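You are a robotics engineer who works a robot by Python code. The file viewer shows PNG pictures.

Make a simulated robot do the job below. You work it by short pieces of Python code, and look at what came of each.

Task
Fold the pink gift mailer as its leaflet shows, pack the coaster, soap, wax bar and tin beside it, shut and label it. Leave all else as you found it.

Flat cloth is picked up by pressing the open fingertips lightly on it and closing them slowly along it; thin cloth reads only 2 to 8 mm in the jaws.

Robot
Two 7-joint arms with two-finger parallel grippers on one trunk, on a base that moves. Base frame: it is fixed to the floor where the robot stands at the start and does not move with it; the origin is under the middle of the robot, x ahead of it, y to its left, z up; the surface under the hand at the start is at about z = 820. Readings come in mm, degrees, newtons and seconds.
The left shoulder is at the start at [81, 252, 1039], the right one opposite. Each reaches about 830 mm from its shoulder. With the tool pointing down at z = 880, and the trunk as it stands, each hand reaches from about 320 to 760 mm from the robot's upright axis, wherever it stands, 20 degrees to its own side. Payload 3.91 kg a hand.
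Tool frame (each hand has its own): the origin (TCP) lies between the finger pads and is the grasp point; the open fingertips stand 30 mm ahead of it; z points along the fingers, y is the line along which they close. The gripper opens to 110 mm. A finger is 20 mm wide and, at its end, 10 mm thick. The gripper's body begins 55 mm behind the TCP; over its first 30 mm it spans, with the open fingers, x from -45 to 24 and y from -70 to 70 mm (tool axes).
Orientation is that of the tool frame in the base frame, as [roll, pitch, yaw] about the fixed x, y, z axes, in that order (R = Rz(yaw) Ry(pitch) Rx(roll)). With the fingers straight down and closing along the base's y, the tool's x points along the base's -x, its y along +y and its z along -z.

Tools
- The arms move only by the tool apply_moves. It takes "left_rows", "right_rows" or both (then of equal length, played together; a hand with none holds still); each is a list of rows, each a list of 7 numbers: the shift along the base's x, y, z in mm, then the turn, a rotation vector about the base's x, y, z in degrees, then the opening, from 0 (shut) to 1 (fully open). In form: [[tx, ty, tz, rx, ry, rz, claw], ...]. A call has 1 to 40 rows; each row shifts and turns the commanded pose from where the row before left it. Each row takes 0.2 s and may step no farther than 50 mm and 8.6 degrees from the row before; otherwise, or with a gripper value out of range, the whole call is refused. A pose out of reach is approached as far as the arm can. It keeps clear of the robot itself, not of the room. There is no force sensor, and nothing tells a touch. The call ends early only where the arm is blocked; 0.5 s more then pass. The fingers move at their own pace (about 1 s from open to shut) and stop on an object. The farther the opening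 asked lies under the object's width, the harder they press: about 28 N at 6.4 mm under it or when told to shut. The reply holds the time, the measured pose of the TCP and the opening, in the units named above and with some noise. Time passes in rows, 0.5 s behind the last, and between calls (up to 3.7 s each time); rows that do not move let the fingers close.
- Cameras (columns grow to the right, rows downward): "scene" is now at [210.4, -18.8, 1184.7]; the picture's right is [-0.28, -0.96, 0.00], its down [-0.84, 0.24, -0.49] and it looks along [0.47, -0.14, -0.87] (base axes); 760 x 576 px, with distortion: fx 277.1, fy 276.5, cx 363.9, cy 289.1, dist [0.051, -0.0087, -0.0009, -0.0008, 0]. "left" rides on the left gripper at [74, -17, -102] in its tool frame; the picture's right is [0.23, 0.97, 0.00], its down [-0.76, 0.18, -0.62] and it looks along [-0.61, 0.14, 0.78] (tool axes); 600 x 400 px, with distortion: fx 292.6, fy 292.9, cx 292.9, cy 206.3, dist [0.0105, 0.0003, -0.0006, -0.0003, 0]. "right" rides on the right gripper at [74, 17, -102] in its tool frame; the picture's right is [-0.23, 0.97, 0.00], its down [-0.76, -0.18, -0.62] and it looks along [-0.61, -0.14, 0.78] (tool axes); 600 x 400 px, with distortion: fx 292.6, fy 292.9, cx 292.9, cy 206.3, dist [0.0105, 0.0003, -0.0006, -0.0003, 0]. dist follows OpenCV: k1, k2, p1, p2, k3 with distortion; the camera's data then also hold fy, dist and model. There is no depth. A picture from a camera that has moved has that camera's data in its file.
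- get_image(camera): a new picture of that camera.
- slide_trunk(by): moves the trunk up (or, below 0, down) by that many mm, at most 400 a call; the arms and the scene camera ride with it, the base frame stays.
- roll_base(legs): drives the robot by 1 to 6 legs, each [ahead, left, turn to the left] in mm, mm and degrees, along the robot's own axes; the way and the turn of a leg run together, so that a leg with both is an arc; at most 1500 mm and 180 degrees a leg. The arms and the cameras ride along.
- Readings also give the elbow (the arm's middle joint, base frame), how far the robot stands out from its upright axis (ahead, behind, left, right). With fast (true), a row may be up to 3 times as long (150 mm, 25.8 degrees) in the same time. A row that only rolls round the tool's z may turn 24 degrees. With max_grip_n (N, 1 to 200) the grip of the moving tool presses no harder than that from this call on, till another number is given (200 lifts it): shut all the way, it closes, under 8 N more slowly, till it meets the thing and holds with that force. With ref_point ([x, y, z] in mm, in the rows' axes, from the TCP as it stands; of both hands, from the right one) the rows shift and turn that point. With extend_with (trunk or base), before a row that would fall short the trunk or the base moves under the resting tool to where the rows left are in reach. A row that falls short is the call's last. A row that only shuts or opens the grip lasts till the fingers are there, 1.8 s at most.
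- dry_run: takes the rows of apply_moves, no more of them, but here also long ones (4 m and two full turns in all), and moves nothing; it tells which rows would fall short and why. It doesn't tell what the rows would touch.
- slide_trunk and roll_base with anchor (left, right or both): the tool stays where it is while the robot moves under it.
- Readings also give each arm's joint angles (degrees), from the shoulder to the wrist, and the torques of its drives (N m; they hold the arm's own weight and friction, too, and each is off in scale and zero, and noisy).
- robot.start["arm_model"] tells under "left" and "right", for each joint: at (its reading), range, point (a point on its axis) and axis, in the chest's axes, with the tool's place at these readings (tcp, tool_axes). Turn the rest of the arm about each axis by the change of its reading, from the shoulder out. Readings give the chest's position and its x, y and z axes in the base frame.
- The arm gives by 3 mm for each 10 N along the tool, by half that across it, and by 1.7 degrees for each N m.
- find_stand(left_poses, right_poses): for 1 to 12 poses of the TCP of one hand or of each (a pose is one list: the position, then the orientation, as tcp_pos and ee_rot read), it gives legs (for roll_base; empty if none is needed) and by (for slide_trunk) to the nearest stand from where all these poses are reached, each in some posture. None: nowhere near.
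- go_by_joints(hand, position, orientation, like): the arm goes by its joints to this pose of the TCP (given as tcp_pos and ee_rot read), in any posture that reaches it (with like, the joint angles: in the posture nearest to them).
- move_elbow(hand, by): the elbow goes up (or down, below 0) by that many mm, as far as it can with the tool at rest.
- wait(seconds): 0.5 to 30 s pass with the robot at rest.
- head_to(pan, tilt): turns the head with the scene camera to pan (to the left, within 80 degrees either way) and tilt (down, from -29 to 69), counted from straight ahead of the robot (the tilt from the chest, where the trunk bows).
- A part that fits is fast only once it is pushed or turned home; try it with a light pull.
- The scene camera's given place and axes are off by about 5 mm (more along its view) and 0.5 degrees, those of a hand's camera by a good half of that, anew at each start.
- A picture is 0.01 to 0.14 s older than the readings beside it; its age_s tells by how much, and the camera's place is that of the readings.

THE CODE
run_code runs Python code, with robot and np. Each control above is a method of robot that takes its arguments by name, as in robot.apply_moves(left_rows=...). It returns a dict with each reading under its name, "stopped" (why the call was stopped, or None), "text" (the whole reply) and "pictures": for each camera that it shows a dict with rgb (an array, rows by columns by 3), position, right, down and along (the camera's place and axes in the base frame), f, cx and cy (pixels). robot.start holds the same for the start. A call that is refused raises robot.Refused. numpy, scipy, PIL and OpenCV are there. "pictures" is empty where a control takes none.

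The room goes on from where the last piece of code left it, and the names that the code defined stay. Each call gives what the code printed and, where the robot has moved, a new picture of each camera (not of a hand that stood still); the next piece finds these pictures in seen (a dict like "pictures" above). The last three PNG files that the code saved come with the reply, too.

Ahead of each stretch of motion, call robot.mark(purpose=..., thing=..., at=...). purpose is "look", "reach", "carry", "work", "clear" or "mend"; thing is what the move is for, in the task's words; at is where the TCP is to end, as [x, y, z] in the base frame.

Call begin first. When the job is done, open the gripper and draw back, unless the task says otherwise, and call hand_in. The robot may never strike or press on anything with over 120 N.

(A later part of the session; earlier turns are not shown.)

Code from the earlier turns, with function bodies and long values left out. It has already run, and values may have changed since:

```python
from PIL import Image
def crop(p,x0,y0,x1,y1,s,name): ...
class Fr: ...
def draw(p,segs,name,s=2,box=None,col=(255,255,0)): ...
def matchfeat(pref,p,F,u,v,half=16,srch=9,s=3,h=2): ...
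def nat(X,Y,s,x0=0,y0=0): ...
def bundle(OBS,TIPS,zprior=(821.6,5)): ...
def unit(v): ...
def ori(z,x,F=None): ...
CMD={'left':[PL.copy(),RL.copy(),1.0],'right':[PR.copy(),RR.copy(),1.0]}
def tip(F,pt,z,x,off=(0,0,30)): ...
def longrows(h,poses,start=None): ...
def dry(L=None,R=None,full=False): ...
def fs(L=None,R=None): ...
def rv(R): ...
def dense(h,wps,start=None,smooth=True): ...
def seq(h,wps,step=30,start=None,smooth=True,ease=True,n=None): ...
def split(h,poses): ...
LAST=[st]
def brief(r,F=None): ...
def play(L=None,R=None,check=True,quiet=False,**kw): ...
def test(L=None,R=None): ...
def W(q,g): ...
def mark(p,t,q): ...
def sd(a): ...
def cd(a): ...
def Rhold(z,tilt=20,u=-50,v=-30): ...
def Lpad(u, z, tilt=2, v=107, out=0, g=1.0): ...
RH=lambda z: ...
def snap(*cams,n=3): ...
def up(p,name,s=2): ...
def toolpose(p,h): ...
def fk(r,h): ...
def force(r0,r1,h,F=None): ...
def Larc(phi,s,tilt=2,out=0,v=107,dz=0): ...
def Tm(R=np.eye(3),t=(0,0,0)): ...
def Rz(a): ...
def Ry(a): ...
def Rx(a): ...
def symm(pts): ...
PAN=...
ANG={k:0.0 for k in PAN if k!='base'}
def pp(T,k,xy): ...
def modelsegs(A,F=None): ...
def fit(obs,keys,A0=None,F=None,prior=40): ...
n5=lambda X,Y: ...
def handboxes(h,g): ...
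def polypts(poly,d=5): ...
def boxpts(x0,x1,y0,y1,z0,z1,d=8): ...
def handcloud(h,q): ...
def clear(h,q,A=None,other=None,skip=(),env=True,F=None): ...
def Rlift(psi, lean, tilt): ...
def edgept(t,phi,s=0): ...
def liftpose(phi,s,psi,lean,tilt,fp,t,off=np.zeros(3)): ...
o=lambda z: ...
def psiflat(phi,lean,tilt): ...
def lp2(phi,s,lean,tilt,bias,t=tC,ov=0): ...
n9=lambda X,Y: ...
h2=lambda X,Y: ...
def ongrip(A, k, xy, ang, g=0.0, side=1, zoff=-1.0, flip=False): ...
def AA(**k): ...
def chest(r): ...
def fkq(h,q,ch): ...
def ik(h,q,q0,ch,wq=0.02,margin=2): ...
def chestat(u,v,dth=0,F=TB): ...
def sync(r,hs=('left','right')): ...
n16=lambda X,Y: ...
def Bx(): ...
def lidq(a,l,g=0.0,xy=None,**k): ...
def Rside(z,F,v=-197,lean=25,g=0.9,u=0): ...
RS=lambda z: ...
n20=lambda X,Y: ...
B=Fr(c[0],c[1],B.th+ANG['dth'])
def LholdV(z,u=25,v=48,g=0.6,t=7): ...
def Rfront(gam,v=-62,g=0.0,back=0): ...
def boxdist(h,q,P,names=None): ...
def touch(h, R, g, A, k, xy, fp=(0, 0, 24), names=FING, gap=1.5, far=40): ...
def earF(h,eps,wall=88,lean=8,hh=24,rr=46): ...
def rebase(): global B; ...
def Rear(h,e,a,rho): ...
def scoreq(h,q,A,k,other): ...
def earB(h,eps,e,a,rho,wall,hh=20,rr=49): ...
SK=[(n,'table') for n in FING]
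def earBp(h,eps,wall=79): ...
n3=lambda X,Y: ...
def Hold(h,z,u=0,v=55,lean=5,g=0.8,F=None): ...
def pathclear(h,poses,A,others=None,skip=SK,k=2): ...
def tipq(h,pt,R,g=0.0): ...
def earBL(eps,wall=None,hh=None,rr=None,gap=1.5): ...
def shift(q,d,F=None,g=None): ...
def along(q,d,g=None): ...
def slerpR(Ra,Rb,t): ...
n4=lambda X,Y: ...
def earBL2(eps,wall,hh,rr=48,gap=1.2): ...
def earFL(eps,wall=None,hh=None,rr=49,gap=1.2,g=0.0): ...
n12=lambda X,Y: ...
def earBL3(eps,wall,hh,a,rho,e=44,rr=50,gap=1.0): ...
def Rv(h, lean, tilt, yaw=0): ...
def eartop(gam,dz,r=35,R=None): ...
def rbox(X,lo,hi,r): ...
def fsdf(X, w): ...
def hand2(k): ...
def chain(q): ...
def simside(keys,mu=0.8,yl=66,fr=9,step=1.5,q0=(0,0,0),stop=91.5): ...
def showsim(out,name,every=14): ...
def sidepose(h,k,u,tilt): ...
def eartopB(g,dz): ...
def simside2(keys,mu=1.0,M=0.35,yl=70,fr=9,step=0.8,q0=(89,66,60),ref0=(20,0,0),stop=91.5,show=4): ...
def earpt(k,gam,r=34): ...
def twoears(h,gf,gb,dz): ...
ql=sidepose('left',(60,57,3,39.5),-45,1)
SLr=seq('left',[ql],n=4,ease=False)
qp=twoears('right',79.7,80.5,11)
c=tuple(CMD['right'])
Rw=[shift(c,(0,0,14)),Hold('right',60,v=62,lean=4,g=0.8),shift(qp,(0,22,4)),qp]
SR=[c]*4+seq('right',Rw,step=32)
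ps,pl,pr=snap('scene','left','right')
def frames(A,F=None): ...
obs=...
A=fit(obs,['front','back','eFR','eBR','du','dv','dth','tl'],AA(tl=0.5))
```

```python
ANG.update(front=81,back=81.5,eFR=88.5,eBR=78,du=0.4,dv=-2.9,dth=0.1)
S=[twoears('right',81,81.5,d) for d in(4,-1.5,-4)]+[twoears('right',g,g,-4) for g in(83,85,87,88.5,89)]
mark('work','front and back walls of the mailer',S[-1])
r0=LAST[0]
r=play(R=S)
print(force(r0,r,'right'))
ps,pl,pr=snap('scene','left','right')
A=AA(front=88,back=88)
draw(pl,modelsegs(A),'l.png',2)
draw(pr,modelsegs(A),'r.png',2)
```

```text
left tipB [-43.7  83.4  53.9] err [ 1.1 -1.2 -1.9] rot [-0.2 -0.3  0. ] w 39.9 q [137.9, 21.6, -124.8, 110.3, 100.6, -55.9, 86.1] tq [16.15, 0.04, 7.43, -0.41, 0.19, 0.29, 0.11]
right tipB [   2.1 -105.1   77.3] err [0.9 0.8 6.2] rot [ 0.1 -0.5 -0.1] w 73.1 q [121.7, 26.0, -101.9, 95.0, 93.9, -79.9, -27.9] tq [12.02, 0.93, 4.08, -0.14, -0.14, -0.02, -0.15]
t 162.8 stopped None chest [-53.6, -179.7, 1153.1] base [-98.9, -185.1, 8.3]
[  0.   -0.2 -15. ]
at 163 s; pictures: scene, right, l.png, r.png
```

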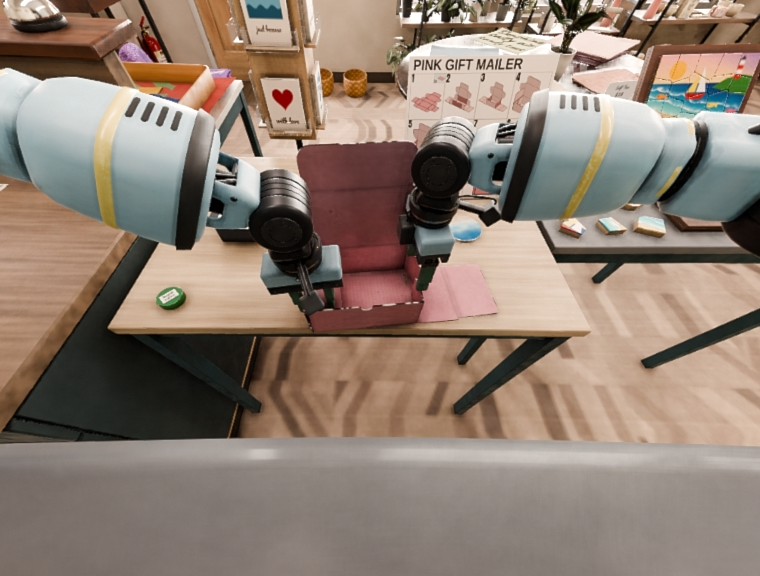

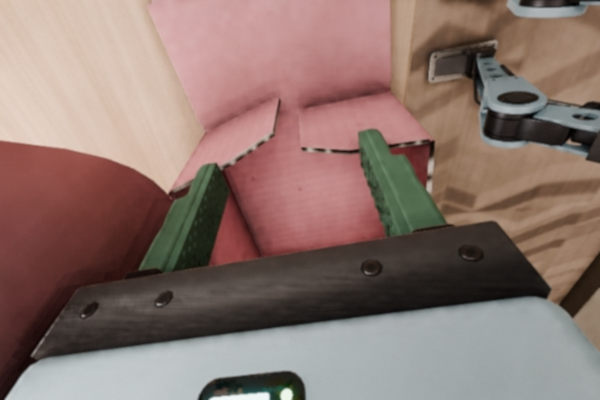

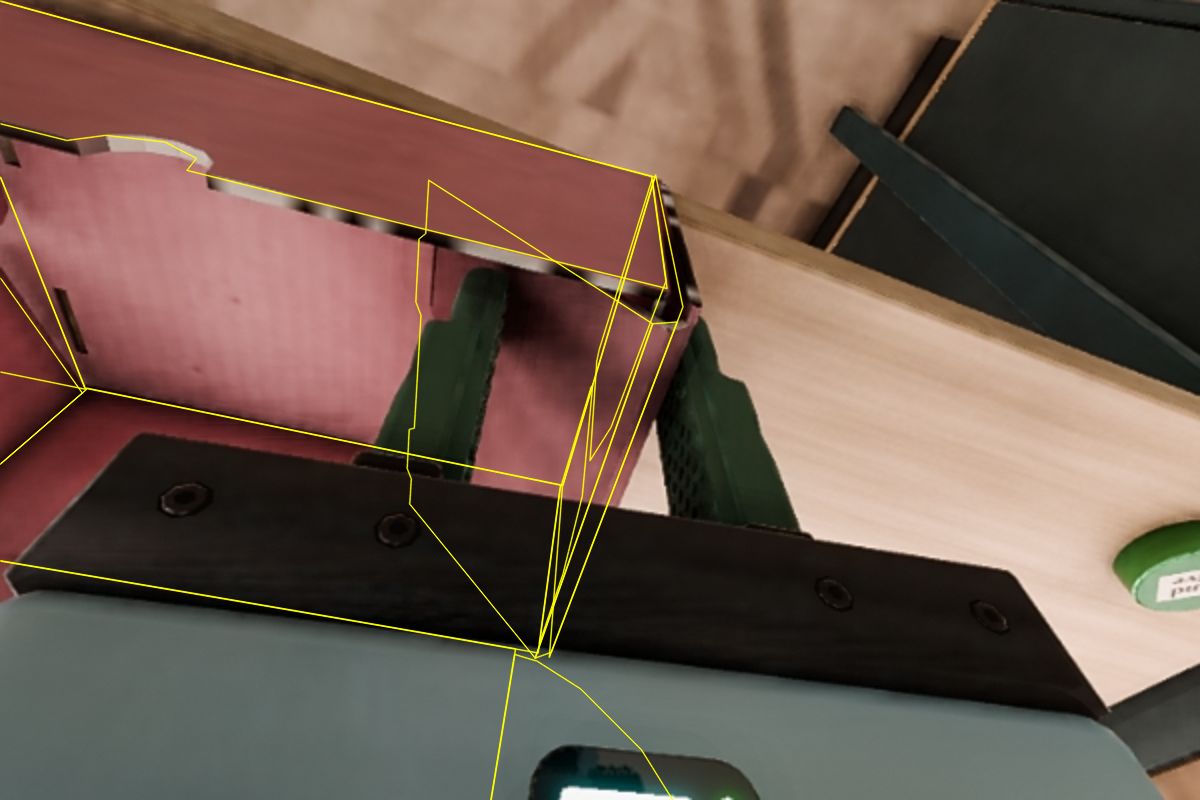

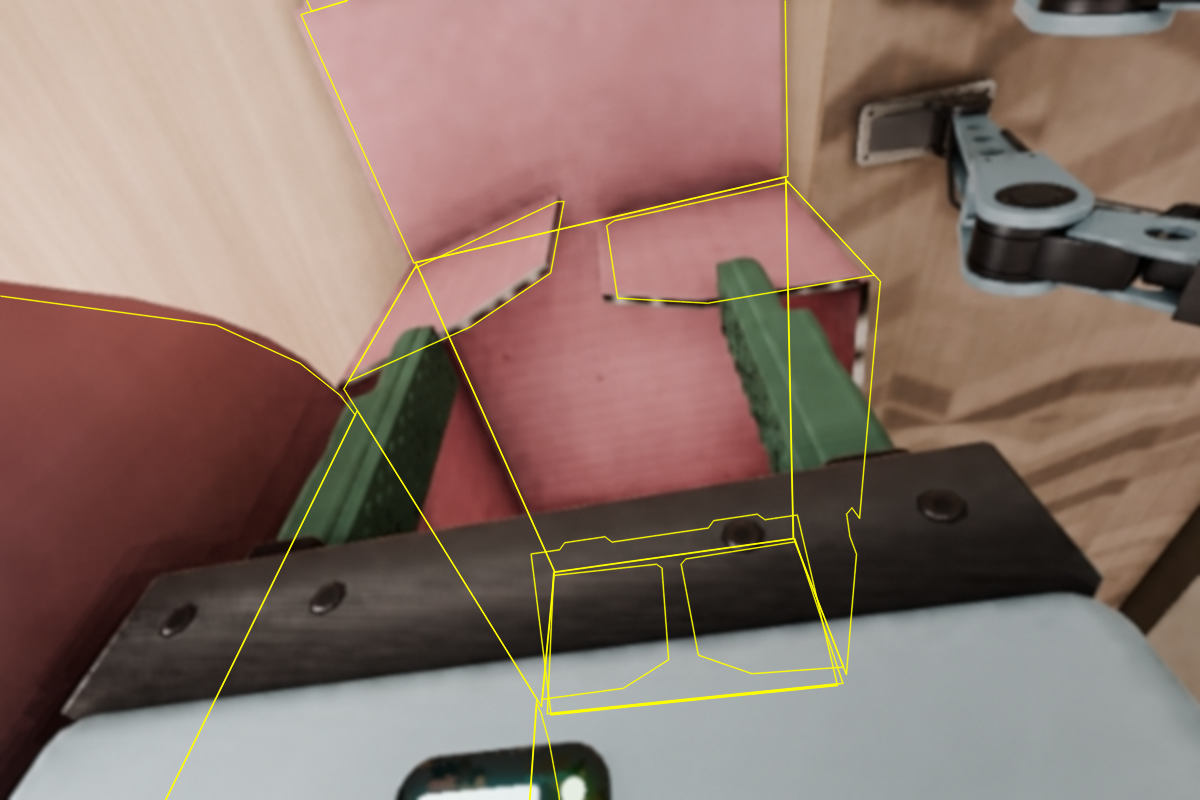

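```python
ANG.update(front=88.5,back=88)
K3=[(67,49,0.5,30),(78,44.5,0,18),(86,43.5,0,10)]
WP3=[sidepose('left',k,-45,0) for k in K3]
S=seq('left',WP3,n=7)
mark('work','left inner wall of the mailer',S[-1])
r0=LAST[0]
r=play(L=S)
print(force(r0,r,'left'))
ps,pl,pr=snap('scene','left','right')
A=AA(oL=90,sL=90,iL=90)
draw(pl,modelsegs(A),'l.png',2)
crop(pl,220,60,380,260,5,'l2.png')
crop(pr,200,120,500,290,4,'r.png')
```

```text
left tipB [-44.2  93.8  43.1] err [ 0.8 -2.2 -0.4] rot [ 0.  -0.  -0.1] w 9.9 q [137.7, 20.1, -126.4, 109.0, 102.2, -57.4, 85.0] tq [15.92, 0.65, 6.03, -0.58, -0.04, 0.04, 0.1]
right tipB [   1.8 -105.1   77.3] err [0.6 0.7 6.2] rot [ 0.1 -0.5 -0.1] w 73.1 q [121.9, 25.9, -101.9, 95.1, 93.9, -80.1, -27.8] tq [12.33, 0.42, 4.28, 0.05, 0.14, 0.18, -0.11]
t 164.4 stopped None chest [-55.0, -180.2, 1151.3] base [-98.9, -185.2, 8.3]
[ 1.1  1.6 -1.9]
at 164 s; pictures: scene, left, l.png, l2.png, r.png
```

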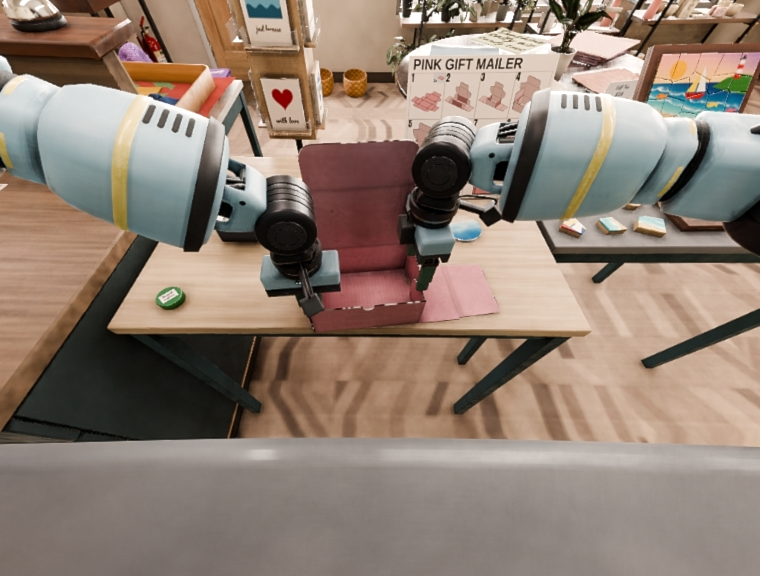

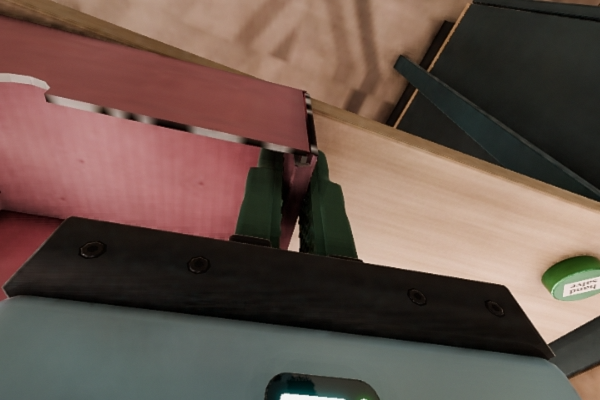

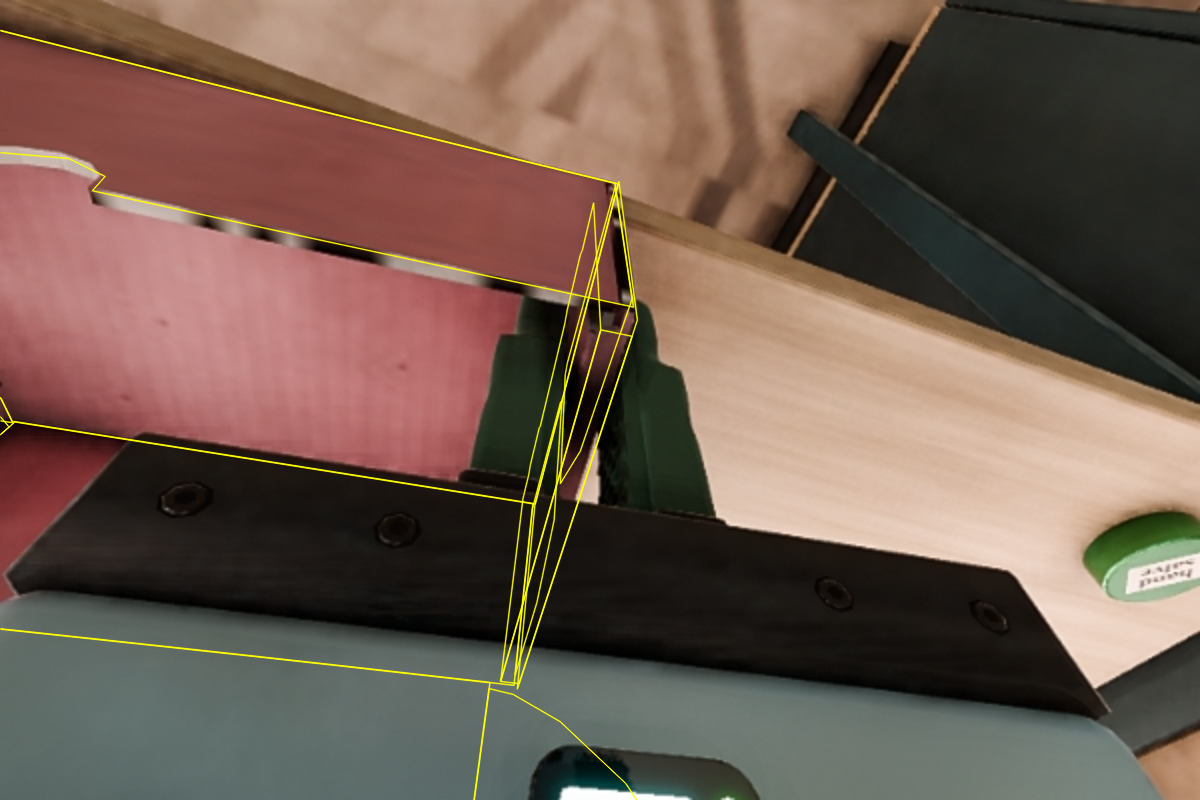

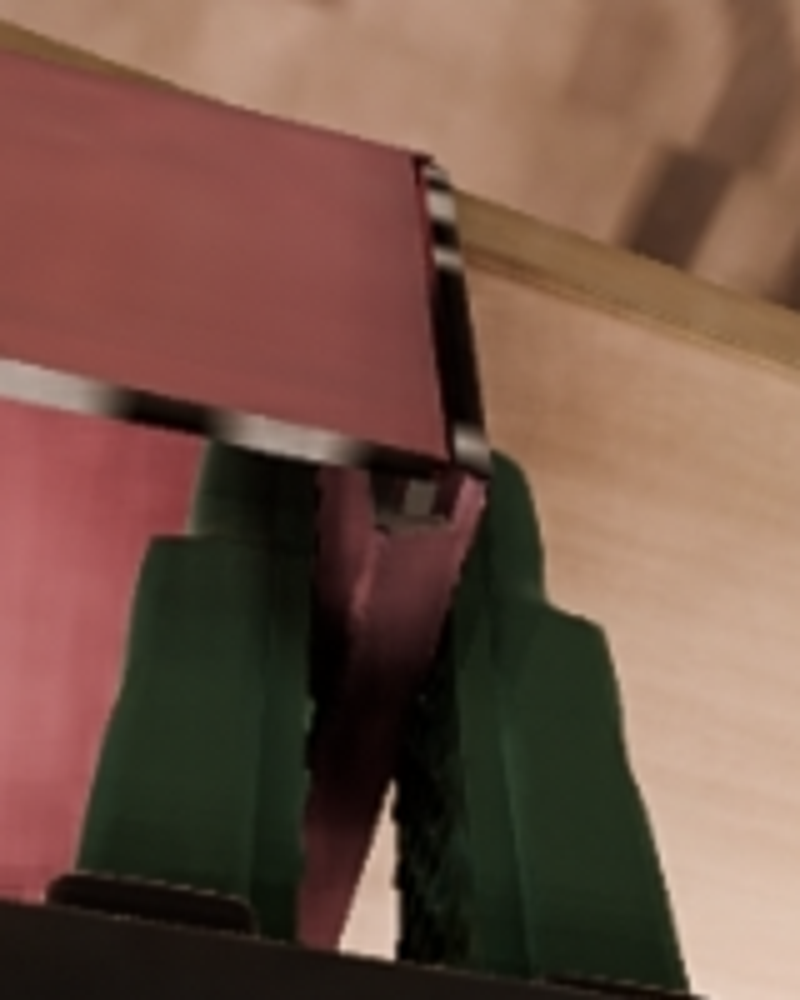

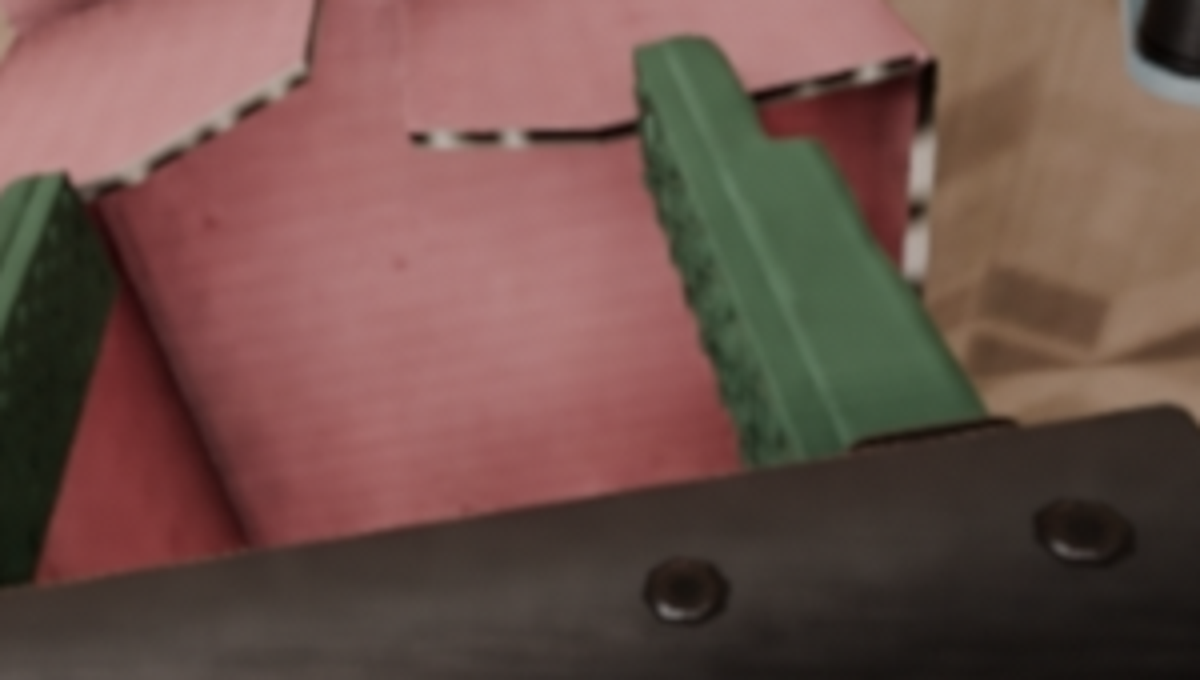

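```python
print(r['text']);print([k for k in r])
pl=snap('left',n=8)[0]
crop(pl,270,135,330,205,14,'l2.png')
im=np.array(Image.open('l2.png')).astype(float);im=255*(im/255)**0.6;Image.fromarray(im.astype(np.uint8)).save('l2.png')
```

```text
time: 164.4
left_tcp_pos: [330.5, -29.8, 893.1]
left_ee_rot: [180.0, 0.0, -165.5]
left_gripper_width: 9.9
left_joint angles: [137.7, 20.1, -126.4, 109.0, 102.2, -57.4, 85.0]
left_joint torques: [15.92, 0.65, 6.03, -0.58, -0.04, 0.04, 0.1]
left_elbow: [216.0, 209.6, 1243.3]
right_tcp_pos: [424.8, -210.8, 927.3]
right_ee_rot: [-179.5, 0.1, -75.5]
right_gripper_width: 73.1
right_joint angles: [121.9, 25.9, -101.9, 95.1, 93.9, -80.1, -27.8]
right_joint torques: [12.33, 0.42, 4.28, 0.05, 0.14, 0.18, -0.11]
right_elbow: [326.3, -497.7, 1165.3]
left joints allow a turn about the tool's z of: [250.0, -100.0]
trunk travel left (down, up): [-408.0, 106.0]
robot x, y, heading: [-98.9, -185.2, 8.3]
stands out: [572.0, 289.0, 416.0, 441.0]
chest position: [-55.0, -180.2, 1151.3]
chest axes: [[0.8875, 0.1308, -0.4419], [-0.1458, 0.9893, 0.0], [0.4372, 0.0645, 0.8971]]
head pan, tilt: [-0.1, 54.9]
['stopped', 'text', 'time', 'left_tcp_pos', 'left_ee_rot', 'left_gripper_width', 'left_joint angles', 'left_joint torques', 'left_elbow', 'right_tcp_pos', 'right_ee_rot', 'right_gripper_width', 'right_joint angles', 'right_joint torques', 'right_elbow', "left joints allow a turn about the tool's z of", 'trunk travel left (down, up)', 'robot x, y, heading', 'stands out', 'chest position', 'chest axes', 'head pan, tilt', 'pictures']
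at 164 s; pictures: l2.png
```

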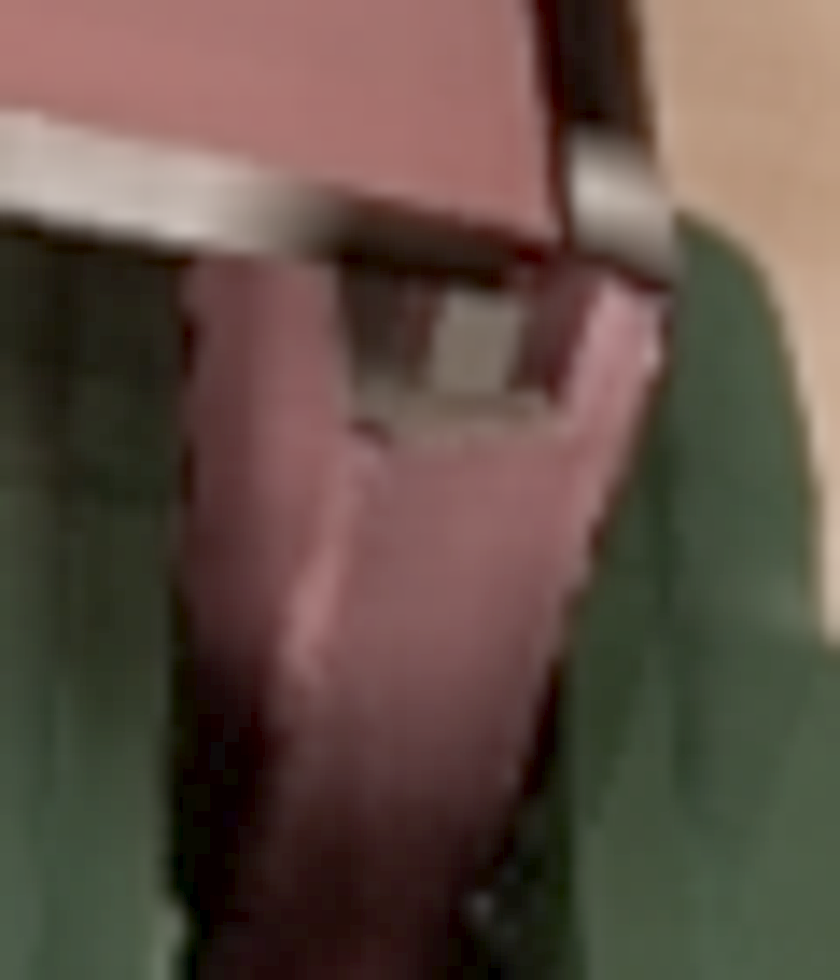

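```python
c=tuple(CMD['left'])
q1=(c[0],c[1],0.0)
S=[q1,q1]+[shift(q1,(0,0,-d)) for d in(3,6,9,12,14)]
mark('work','tabs of the left inner wall',S[-1])
r0=LAST[0]
r=play(L=S)
print(force(r0,r,'left'))
ps,pl,pr=snap('scene','left','right',n=6)
def gam(name,g=0.6):
    im=np.array(Image.open(name)).astype(float);Image.fromarray((255*(im/255)**g).astype(np.uint8)).save(name)
crop(pl,270,135,330,205,14,'l2.png');gam('l2.png')
```

```text
left tipB [-43.6  93.   42.5] err [ 1.3 -3.  13. ] rot [-0.  -0.1 -0.1] w 8.4 q [137.2, 20.1, -126.3, 108.7, 101.9, -57.5, 84.8] tq [4.09, -1.4, -0.58, -0.44, -0.73, 1.02, 0.05]
right tipB [   1.6 -105.    77.3] err [0.4 0.8 6.2] rot [ 0.1 -0.5 -0.2] w 73.2 q [121.7, 25.9, -101.9, 94.8, 93.9, -80.0, -28.0] tq [11.69, -0.83, 4.24, 0.98, 0.81, -0.18, -0.14]
t 166.2 stopped None chest [-56.7, -181.5, 1150.5] base [-98.9, -185.0, 8.3]
[  4.3  -4.5 -32.7]
at 166 s; pictures: scene, l2.png
```

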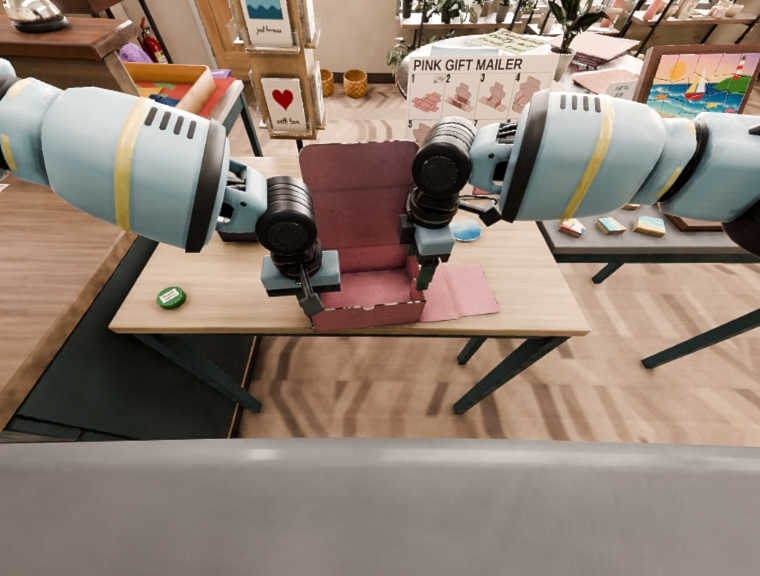

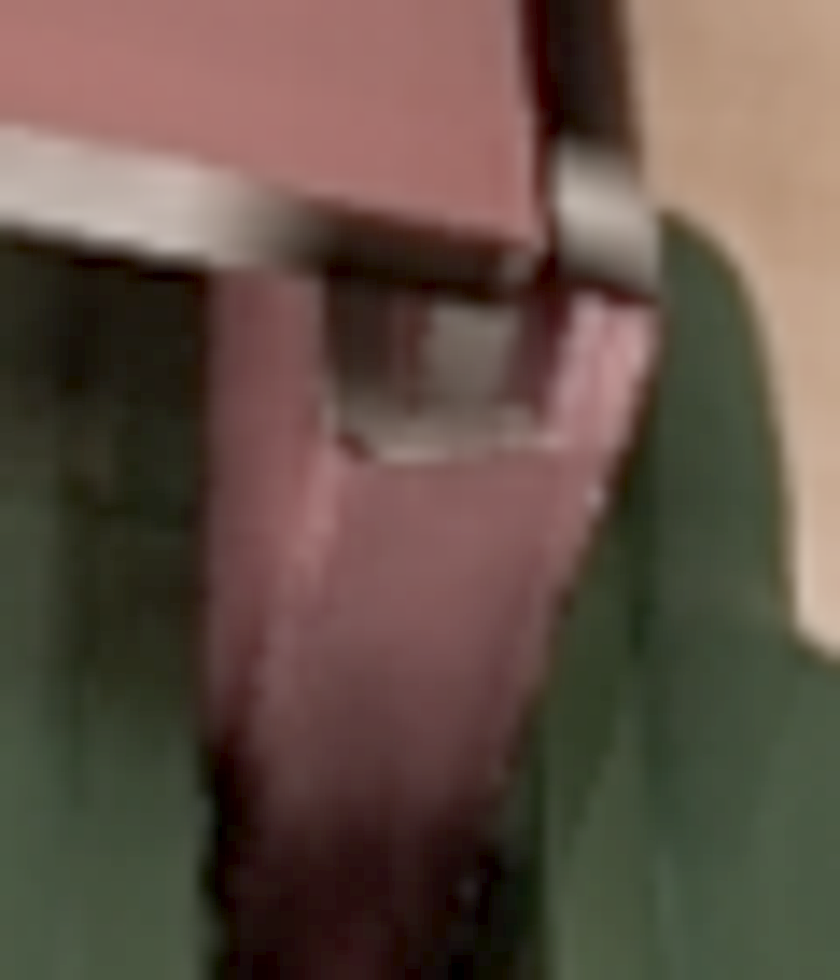

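```python
q2=shift(q1,(0,-1.5,0),g=14/110)
S=[shift(q1,(0,0,-7)),q1,q2,q2]
mark('work','tabs of the left inner wall',q2)
r=play(L=S)
ps,pl,pr=snap('scene','left','right',n=6)
crop(pl,260,135,330,215,12,'l2.png');gam('l2.png')
crop(ps,290,235,370,340,9,'s.png');gam('s.png')
```

```text
left tipB [-44.   93.4  41. ] err [ 0.9 -1.1 -2.5] rot [-0.1 -0.1 -0.2] w 14.6 q [137.3, 20.3, -126.1, 109.0, 101.6, -57.6, 85.2] tq [17.58, 0.86, 6.74, -1.4, -0.11, -0.12, 0.08]
right tipB [   1.5 -105.1   77.3] err [0.4 0.8 6.2] rot [-0.  -0.3 -0.2] w 73.2 q [121.9, 26.0, -101.8, 95.1, 94.0, -80.1, -27.7] tq [12.28, 0.16, 4.24, -0.61, -0.06, 0.27, -0.19]
t 167.1 stopped None chest [-53.9, -179.8, 1150.5] base [-98.9, -185.1, 8.3]
at 167 s; pictures: scene, left, l2.png, s.png
```

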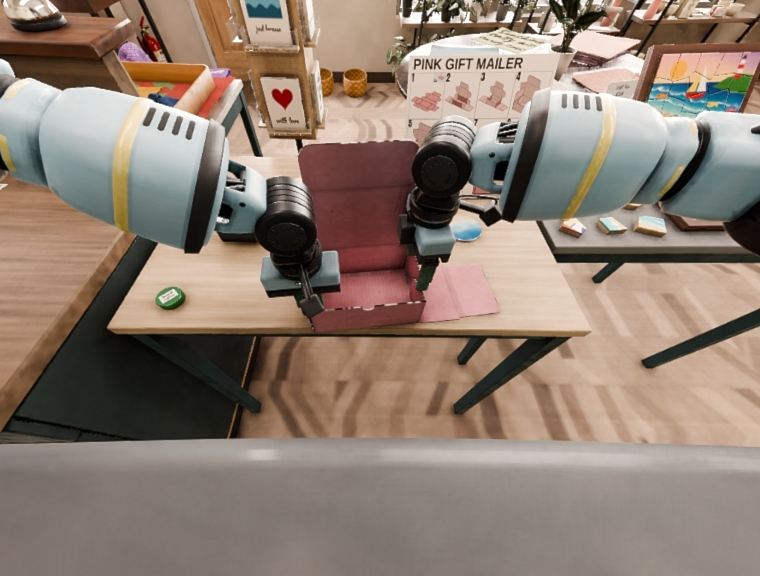

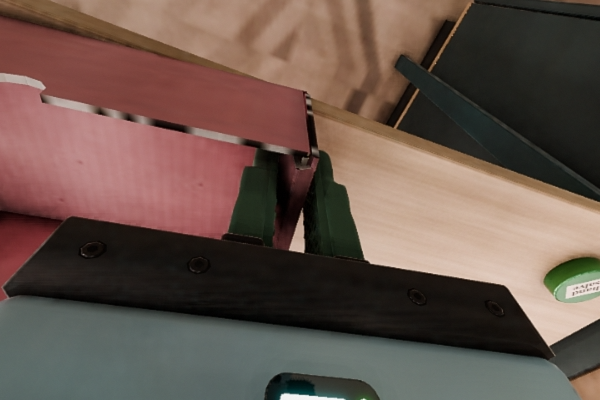

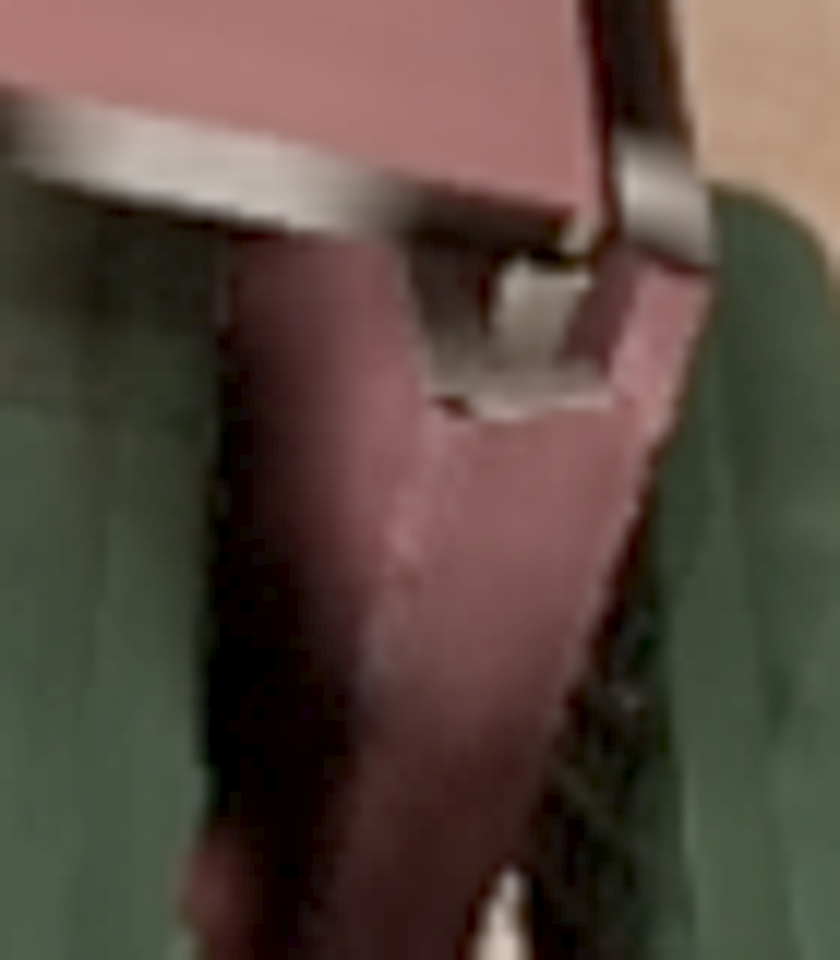

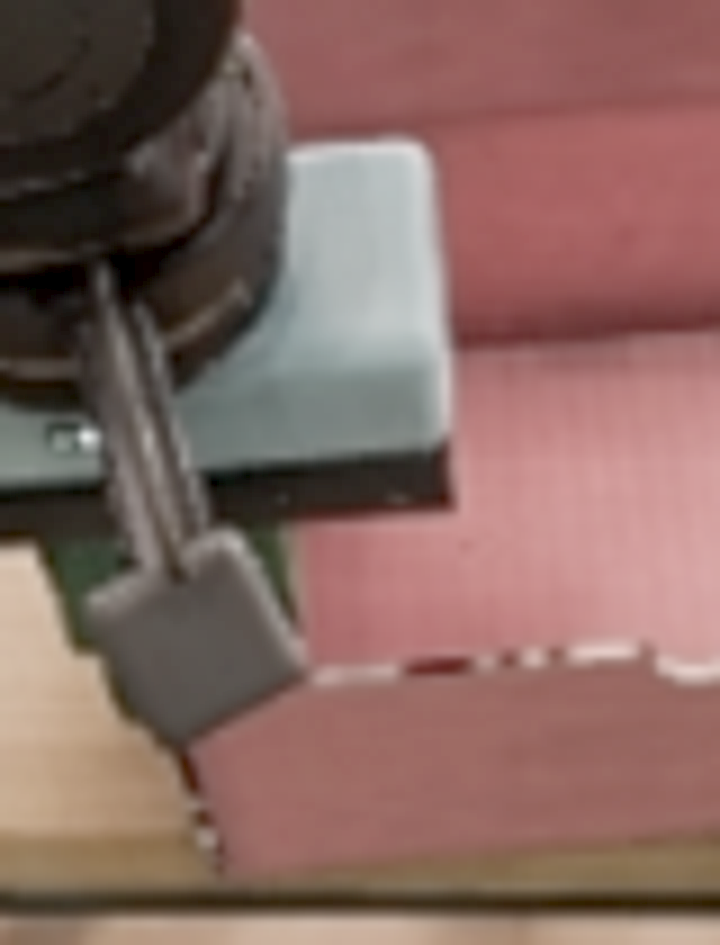

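```python
def palm(h,z0,op,vc=95.0,u0=-5,t=24):
    s=-1 if h=='right' else 1;R=Rv(h,0,t)
    return (B.w([u0,s*vc,z0])-R@np.array([0,0,30.]),R,op/110)
A=AA(oL=89,sL=60,iL=120)
Lw=[palm('left',34,14,u0=-25,t=11),palm('left',22,14)]
S=seq('left',Lw,step=24)
pathclear('left',S+[palm('left',14,10)],A,[CMD['right']],skip=SK+['oL','iL','eFL','eBL'],k=4)
test(L=S+[palm('left',3,10)])
```

```text
0 [-42.  95.  42.] 0.13 [(2.2, 'f+', 'sL'), (6.7, 'f-', 'sL'), (14.8, 'f+tip', 'sL'), (17.1, 'f-', 'front')]
1 [-35.  95.  39.] 0.13 [(2.3, 'f+', 'sL'), (6.5, 'f-', 'sL'), (17.3, 'f+tip', 'sL'), (20.7, 'f-tip', 'sL')]
2 [-27.  95.  35.] 0.13 [(2.5, 'f+', 'sL'), (6.3, 'f-', 'sL'), (20.8, 'f+tip', 'sL'), (23.6, 'f-tip', 'sL')]
3 [-20.  95.  31.] 0.13 [(2.6, 'f+', 'sL'), (6.2, 'f-', 'sL'), (22.3, 'rail', 'sL'), (24.5, 'f+tip', 'sL')]
4 [-12.  95.  27.] 0.13 [(2.6, 'f+', 'sL'), (6.2, 'f-', 'sL'), (14.3, 'rail', 'sL'), (21.1, 'rail', 'front')]
5 [-7. 95. 24.] 0.13 [(2.6, 'f+', 'sL'), (6.3, 'f-', 'sL'), (7.8, 'rail', 'sL'), (15.9, 'rail', 'front')]
6 [-5. 95. 22.] 0.13 [(2.5, 'f+', 'sL'), (4.7, 'rail', 'sL'), (6.3, 'f-', 'sL'), (13.7, 'rail', 'front')]
7 [-5. 95. 14.] 0.09 [(-1.8, 'rail', 'sL'), (0.5, 'f+', 'sL'), (4.3, 'f-', 'sL'), (8.6, 'f+tip', 'base')]
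8 every row is in reach
at 167 s; pictures: scene
```

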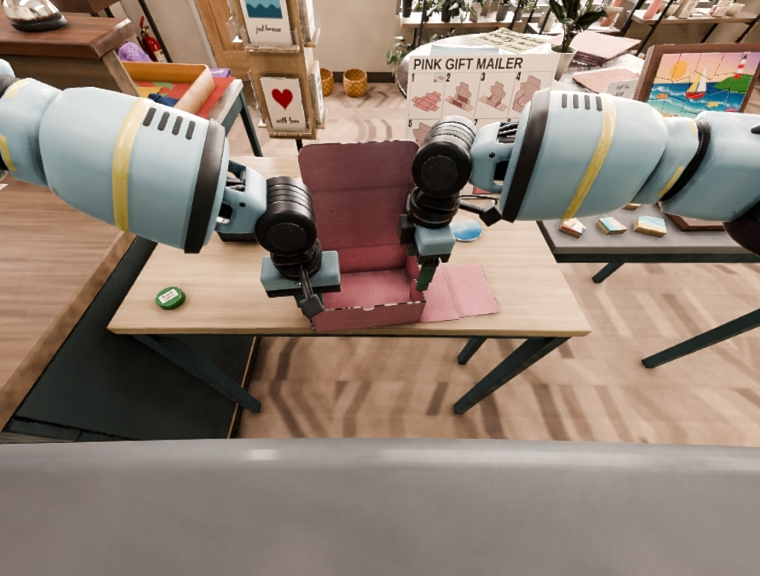

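```python
Lw=[palm('left',34,14,95.3,u0=-25,t=11),palm('left',22.5,14,95.5)]
S=seq('left',Lw,step=26)
mark('work','tabs of the left inner wall',S[-1])
r=play(L=S)
ps,pl,pr=snap('scene','left','right',n=6)
crop(pl,220,120,380,280,6,'l2.png');gam('l2.png')
```

```text
left tipB [-3.3 94.5 21.6] err [ 1.8 -0.8 -0.9] rot [-0.3  0.1 -0.1] w 14.0 q [132.3, 19.3, -127.9, 116.3, 63.3, -60.6, 112.6] tq [18.05, 1.4, 6.65, -0.34, -0.29, -0.41, -0.02]
right tipB [   1.8 -104.9   77.2] err [0.7 1.  6.1] rot [-0.  -0.3 -0.2] w 73.1 q [121.7, 25.7, -102.9, 94.7, 94.2, -79.1, -27.9] tq [12.6, 0.37, 4.09, 0.27, 0.16, 0.09, -0.14]
t 168.8 stopped None chest [-55.1, -179.2, 1154.5] base [-98.9, -185.1, 8.3]
at 169 s; pictures: scene, left, l2.png
```

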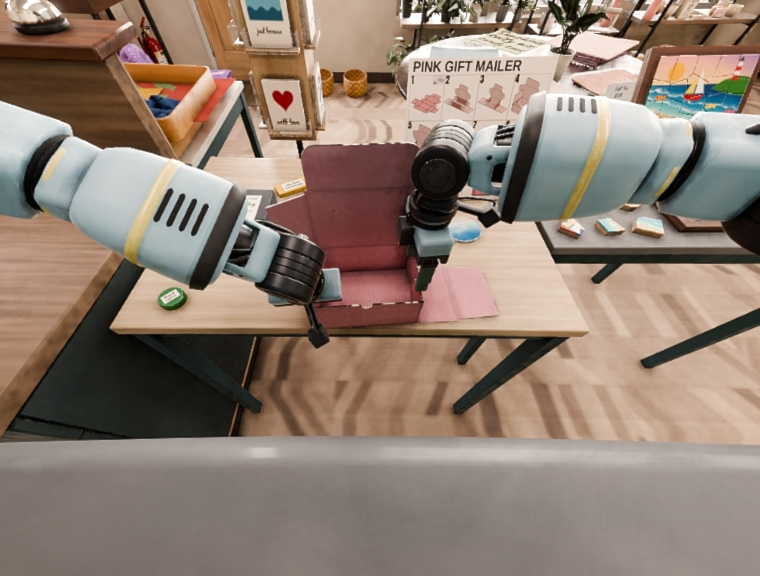

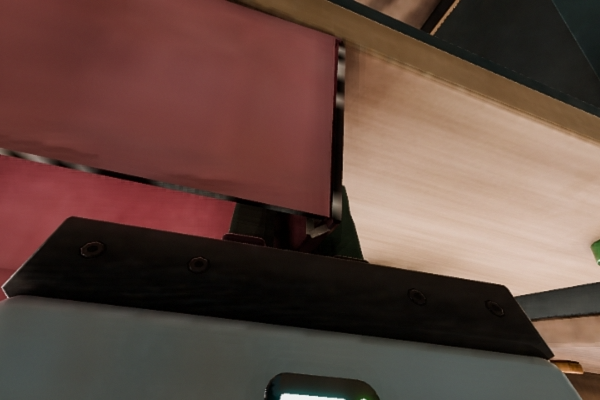

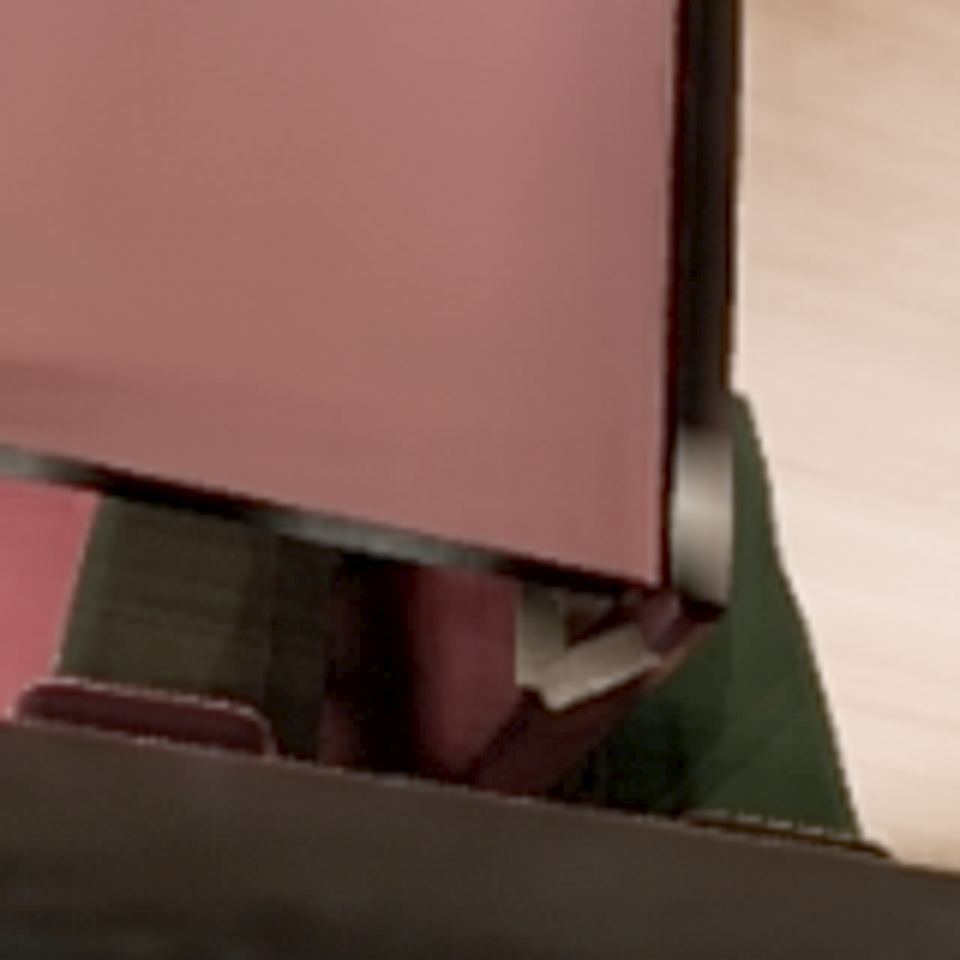

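```python
S=[palm('left',z,14,95.5) for z in(19,15.5,12,9,6,4)]
r0=LAST[0]
r=play(L=S)
print(force(r0,r,'left'))
ps,pl,pr=snap('scene','left','right',n=6)
crop(pl,220,120,380,280,6,'l2.png');gam('l2.png')
```

```text
left tipB [-4.7 93.8 11.5] err [ 0.6 -1.5  7.6] rot [-0.4  0.6 -0.1] w 13.9 q [128.5, 20.8, -125.3, 115.3, 61.9, -62.7, 110.7] tq [8.06, -0.7, 1.37, 0.57, 0.46, 0.53, 0.11]
right tipB [   1.5 -104.8   77.2] err [0.4 1.  6.1] rot [ 0.1 -0.3 -0.2] w 73.1 q [121.6, 25.6, -102.9, 94.5, 94.3, -79.1, -28.1] tq [11.92, -0.42, 4.25, 0.35, 0.46, -0.09, -0.18]
t 170.1 stopped None chest [-58.0, -181.0, 1154.8] base [-98.9, -185.1, 8.3]
[  2.6  -3.5 -23.9]
at 170 s; pictures: scene, left, l2.png
```

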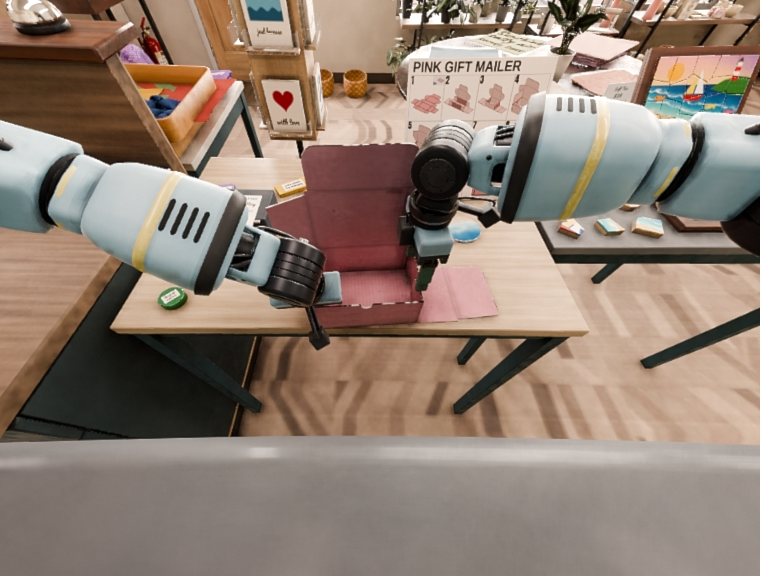

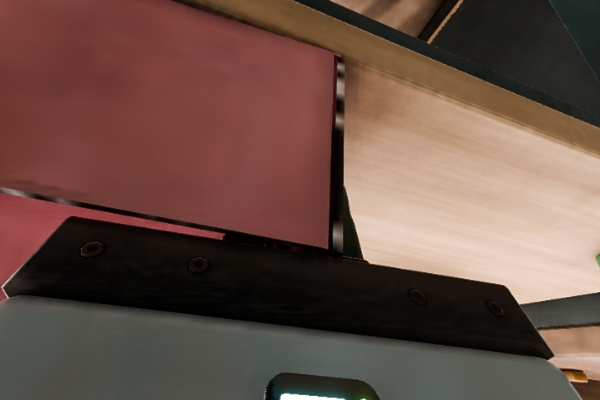

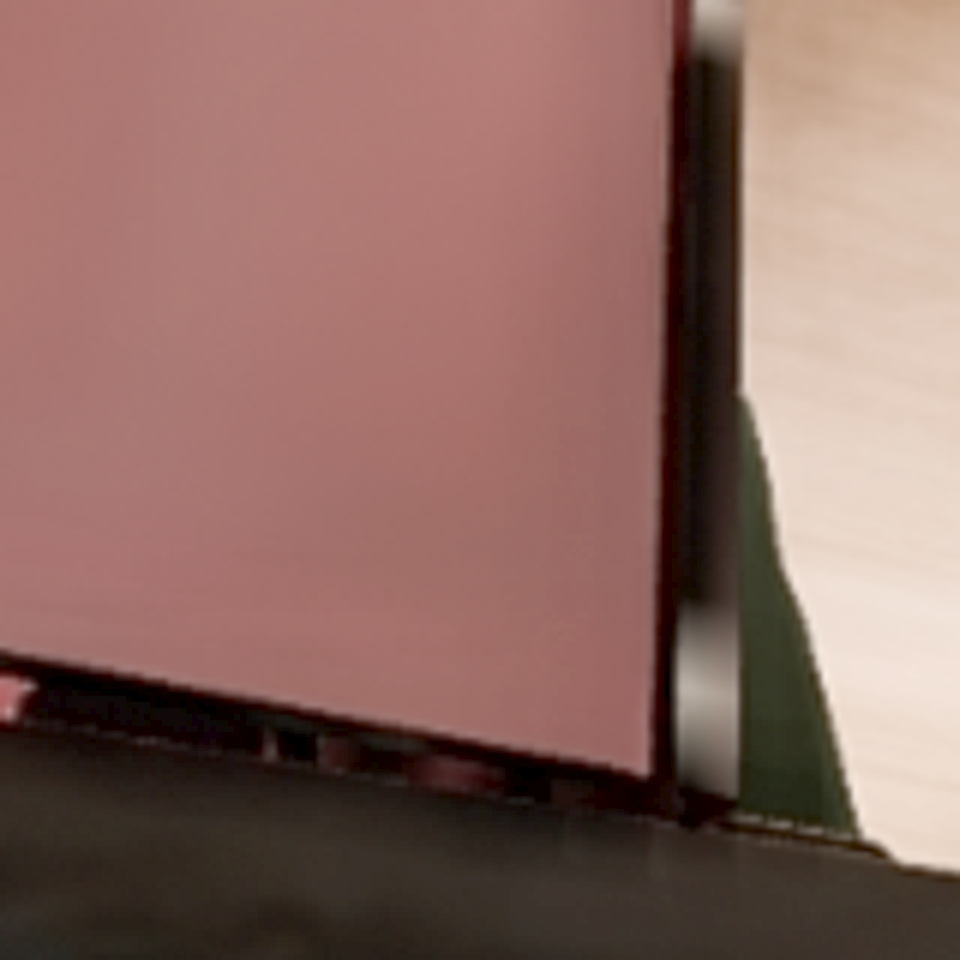

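```python
S=[palm('left',z,14,95.5) for z in(10,17,25)]
mark('clear','top of the left side wall',S[-1])
r=play(L=S)
ps,pl,pr=snap('scene','left','right',n=6)
crop(pl,220,120,380,280,6,'l2.png');gam('l2.png',0.5)
```

```text
left tipB [-2.4 95.  21.9] err [ 2.7 -0.4 -3.1] rot [-0.3  0.2 -0.1] w 13.9 q [129.7, 21.4, -124.5, 116.4, 62.6, -63.7, 110.5] tq [18.38, 0.02, 7.55, 0.2, -0.22, -0.37, 0.15]
right tipB [   1.5 -105.    77.2] err [0.5 0.9 6.1] rot [-0.  -0.2 -0.2] w 73.2 q [121.7, 25.7, -102.9, 94.7, 94.3, -79.2, -27.9] tq [12.33, -0.28, 4.56, 0.12, -0.01, 0.19, -0.15]
t 171.1 stopped None chest [-57.0, -180.8, 1154.7] base [-98.9, -185.1, 8.3]
at 171 s; pictures: scene, left, l2.png
```

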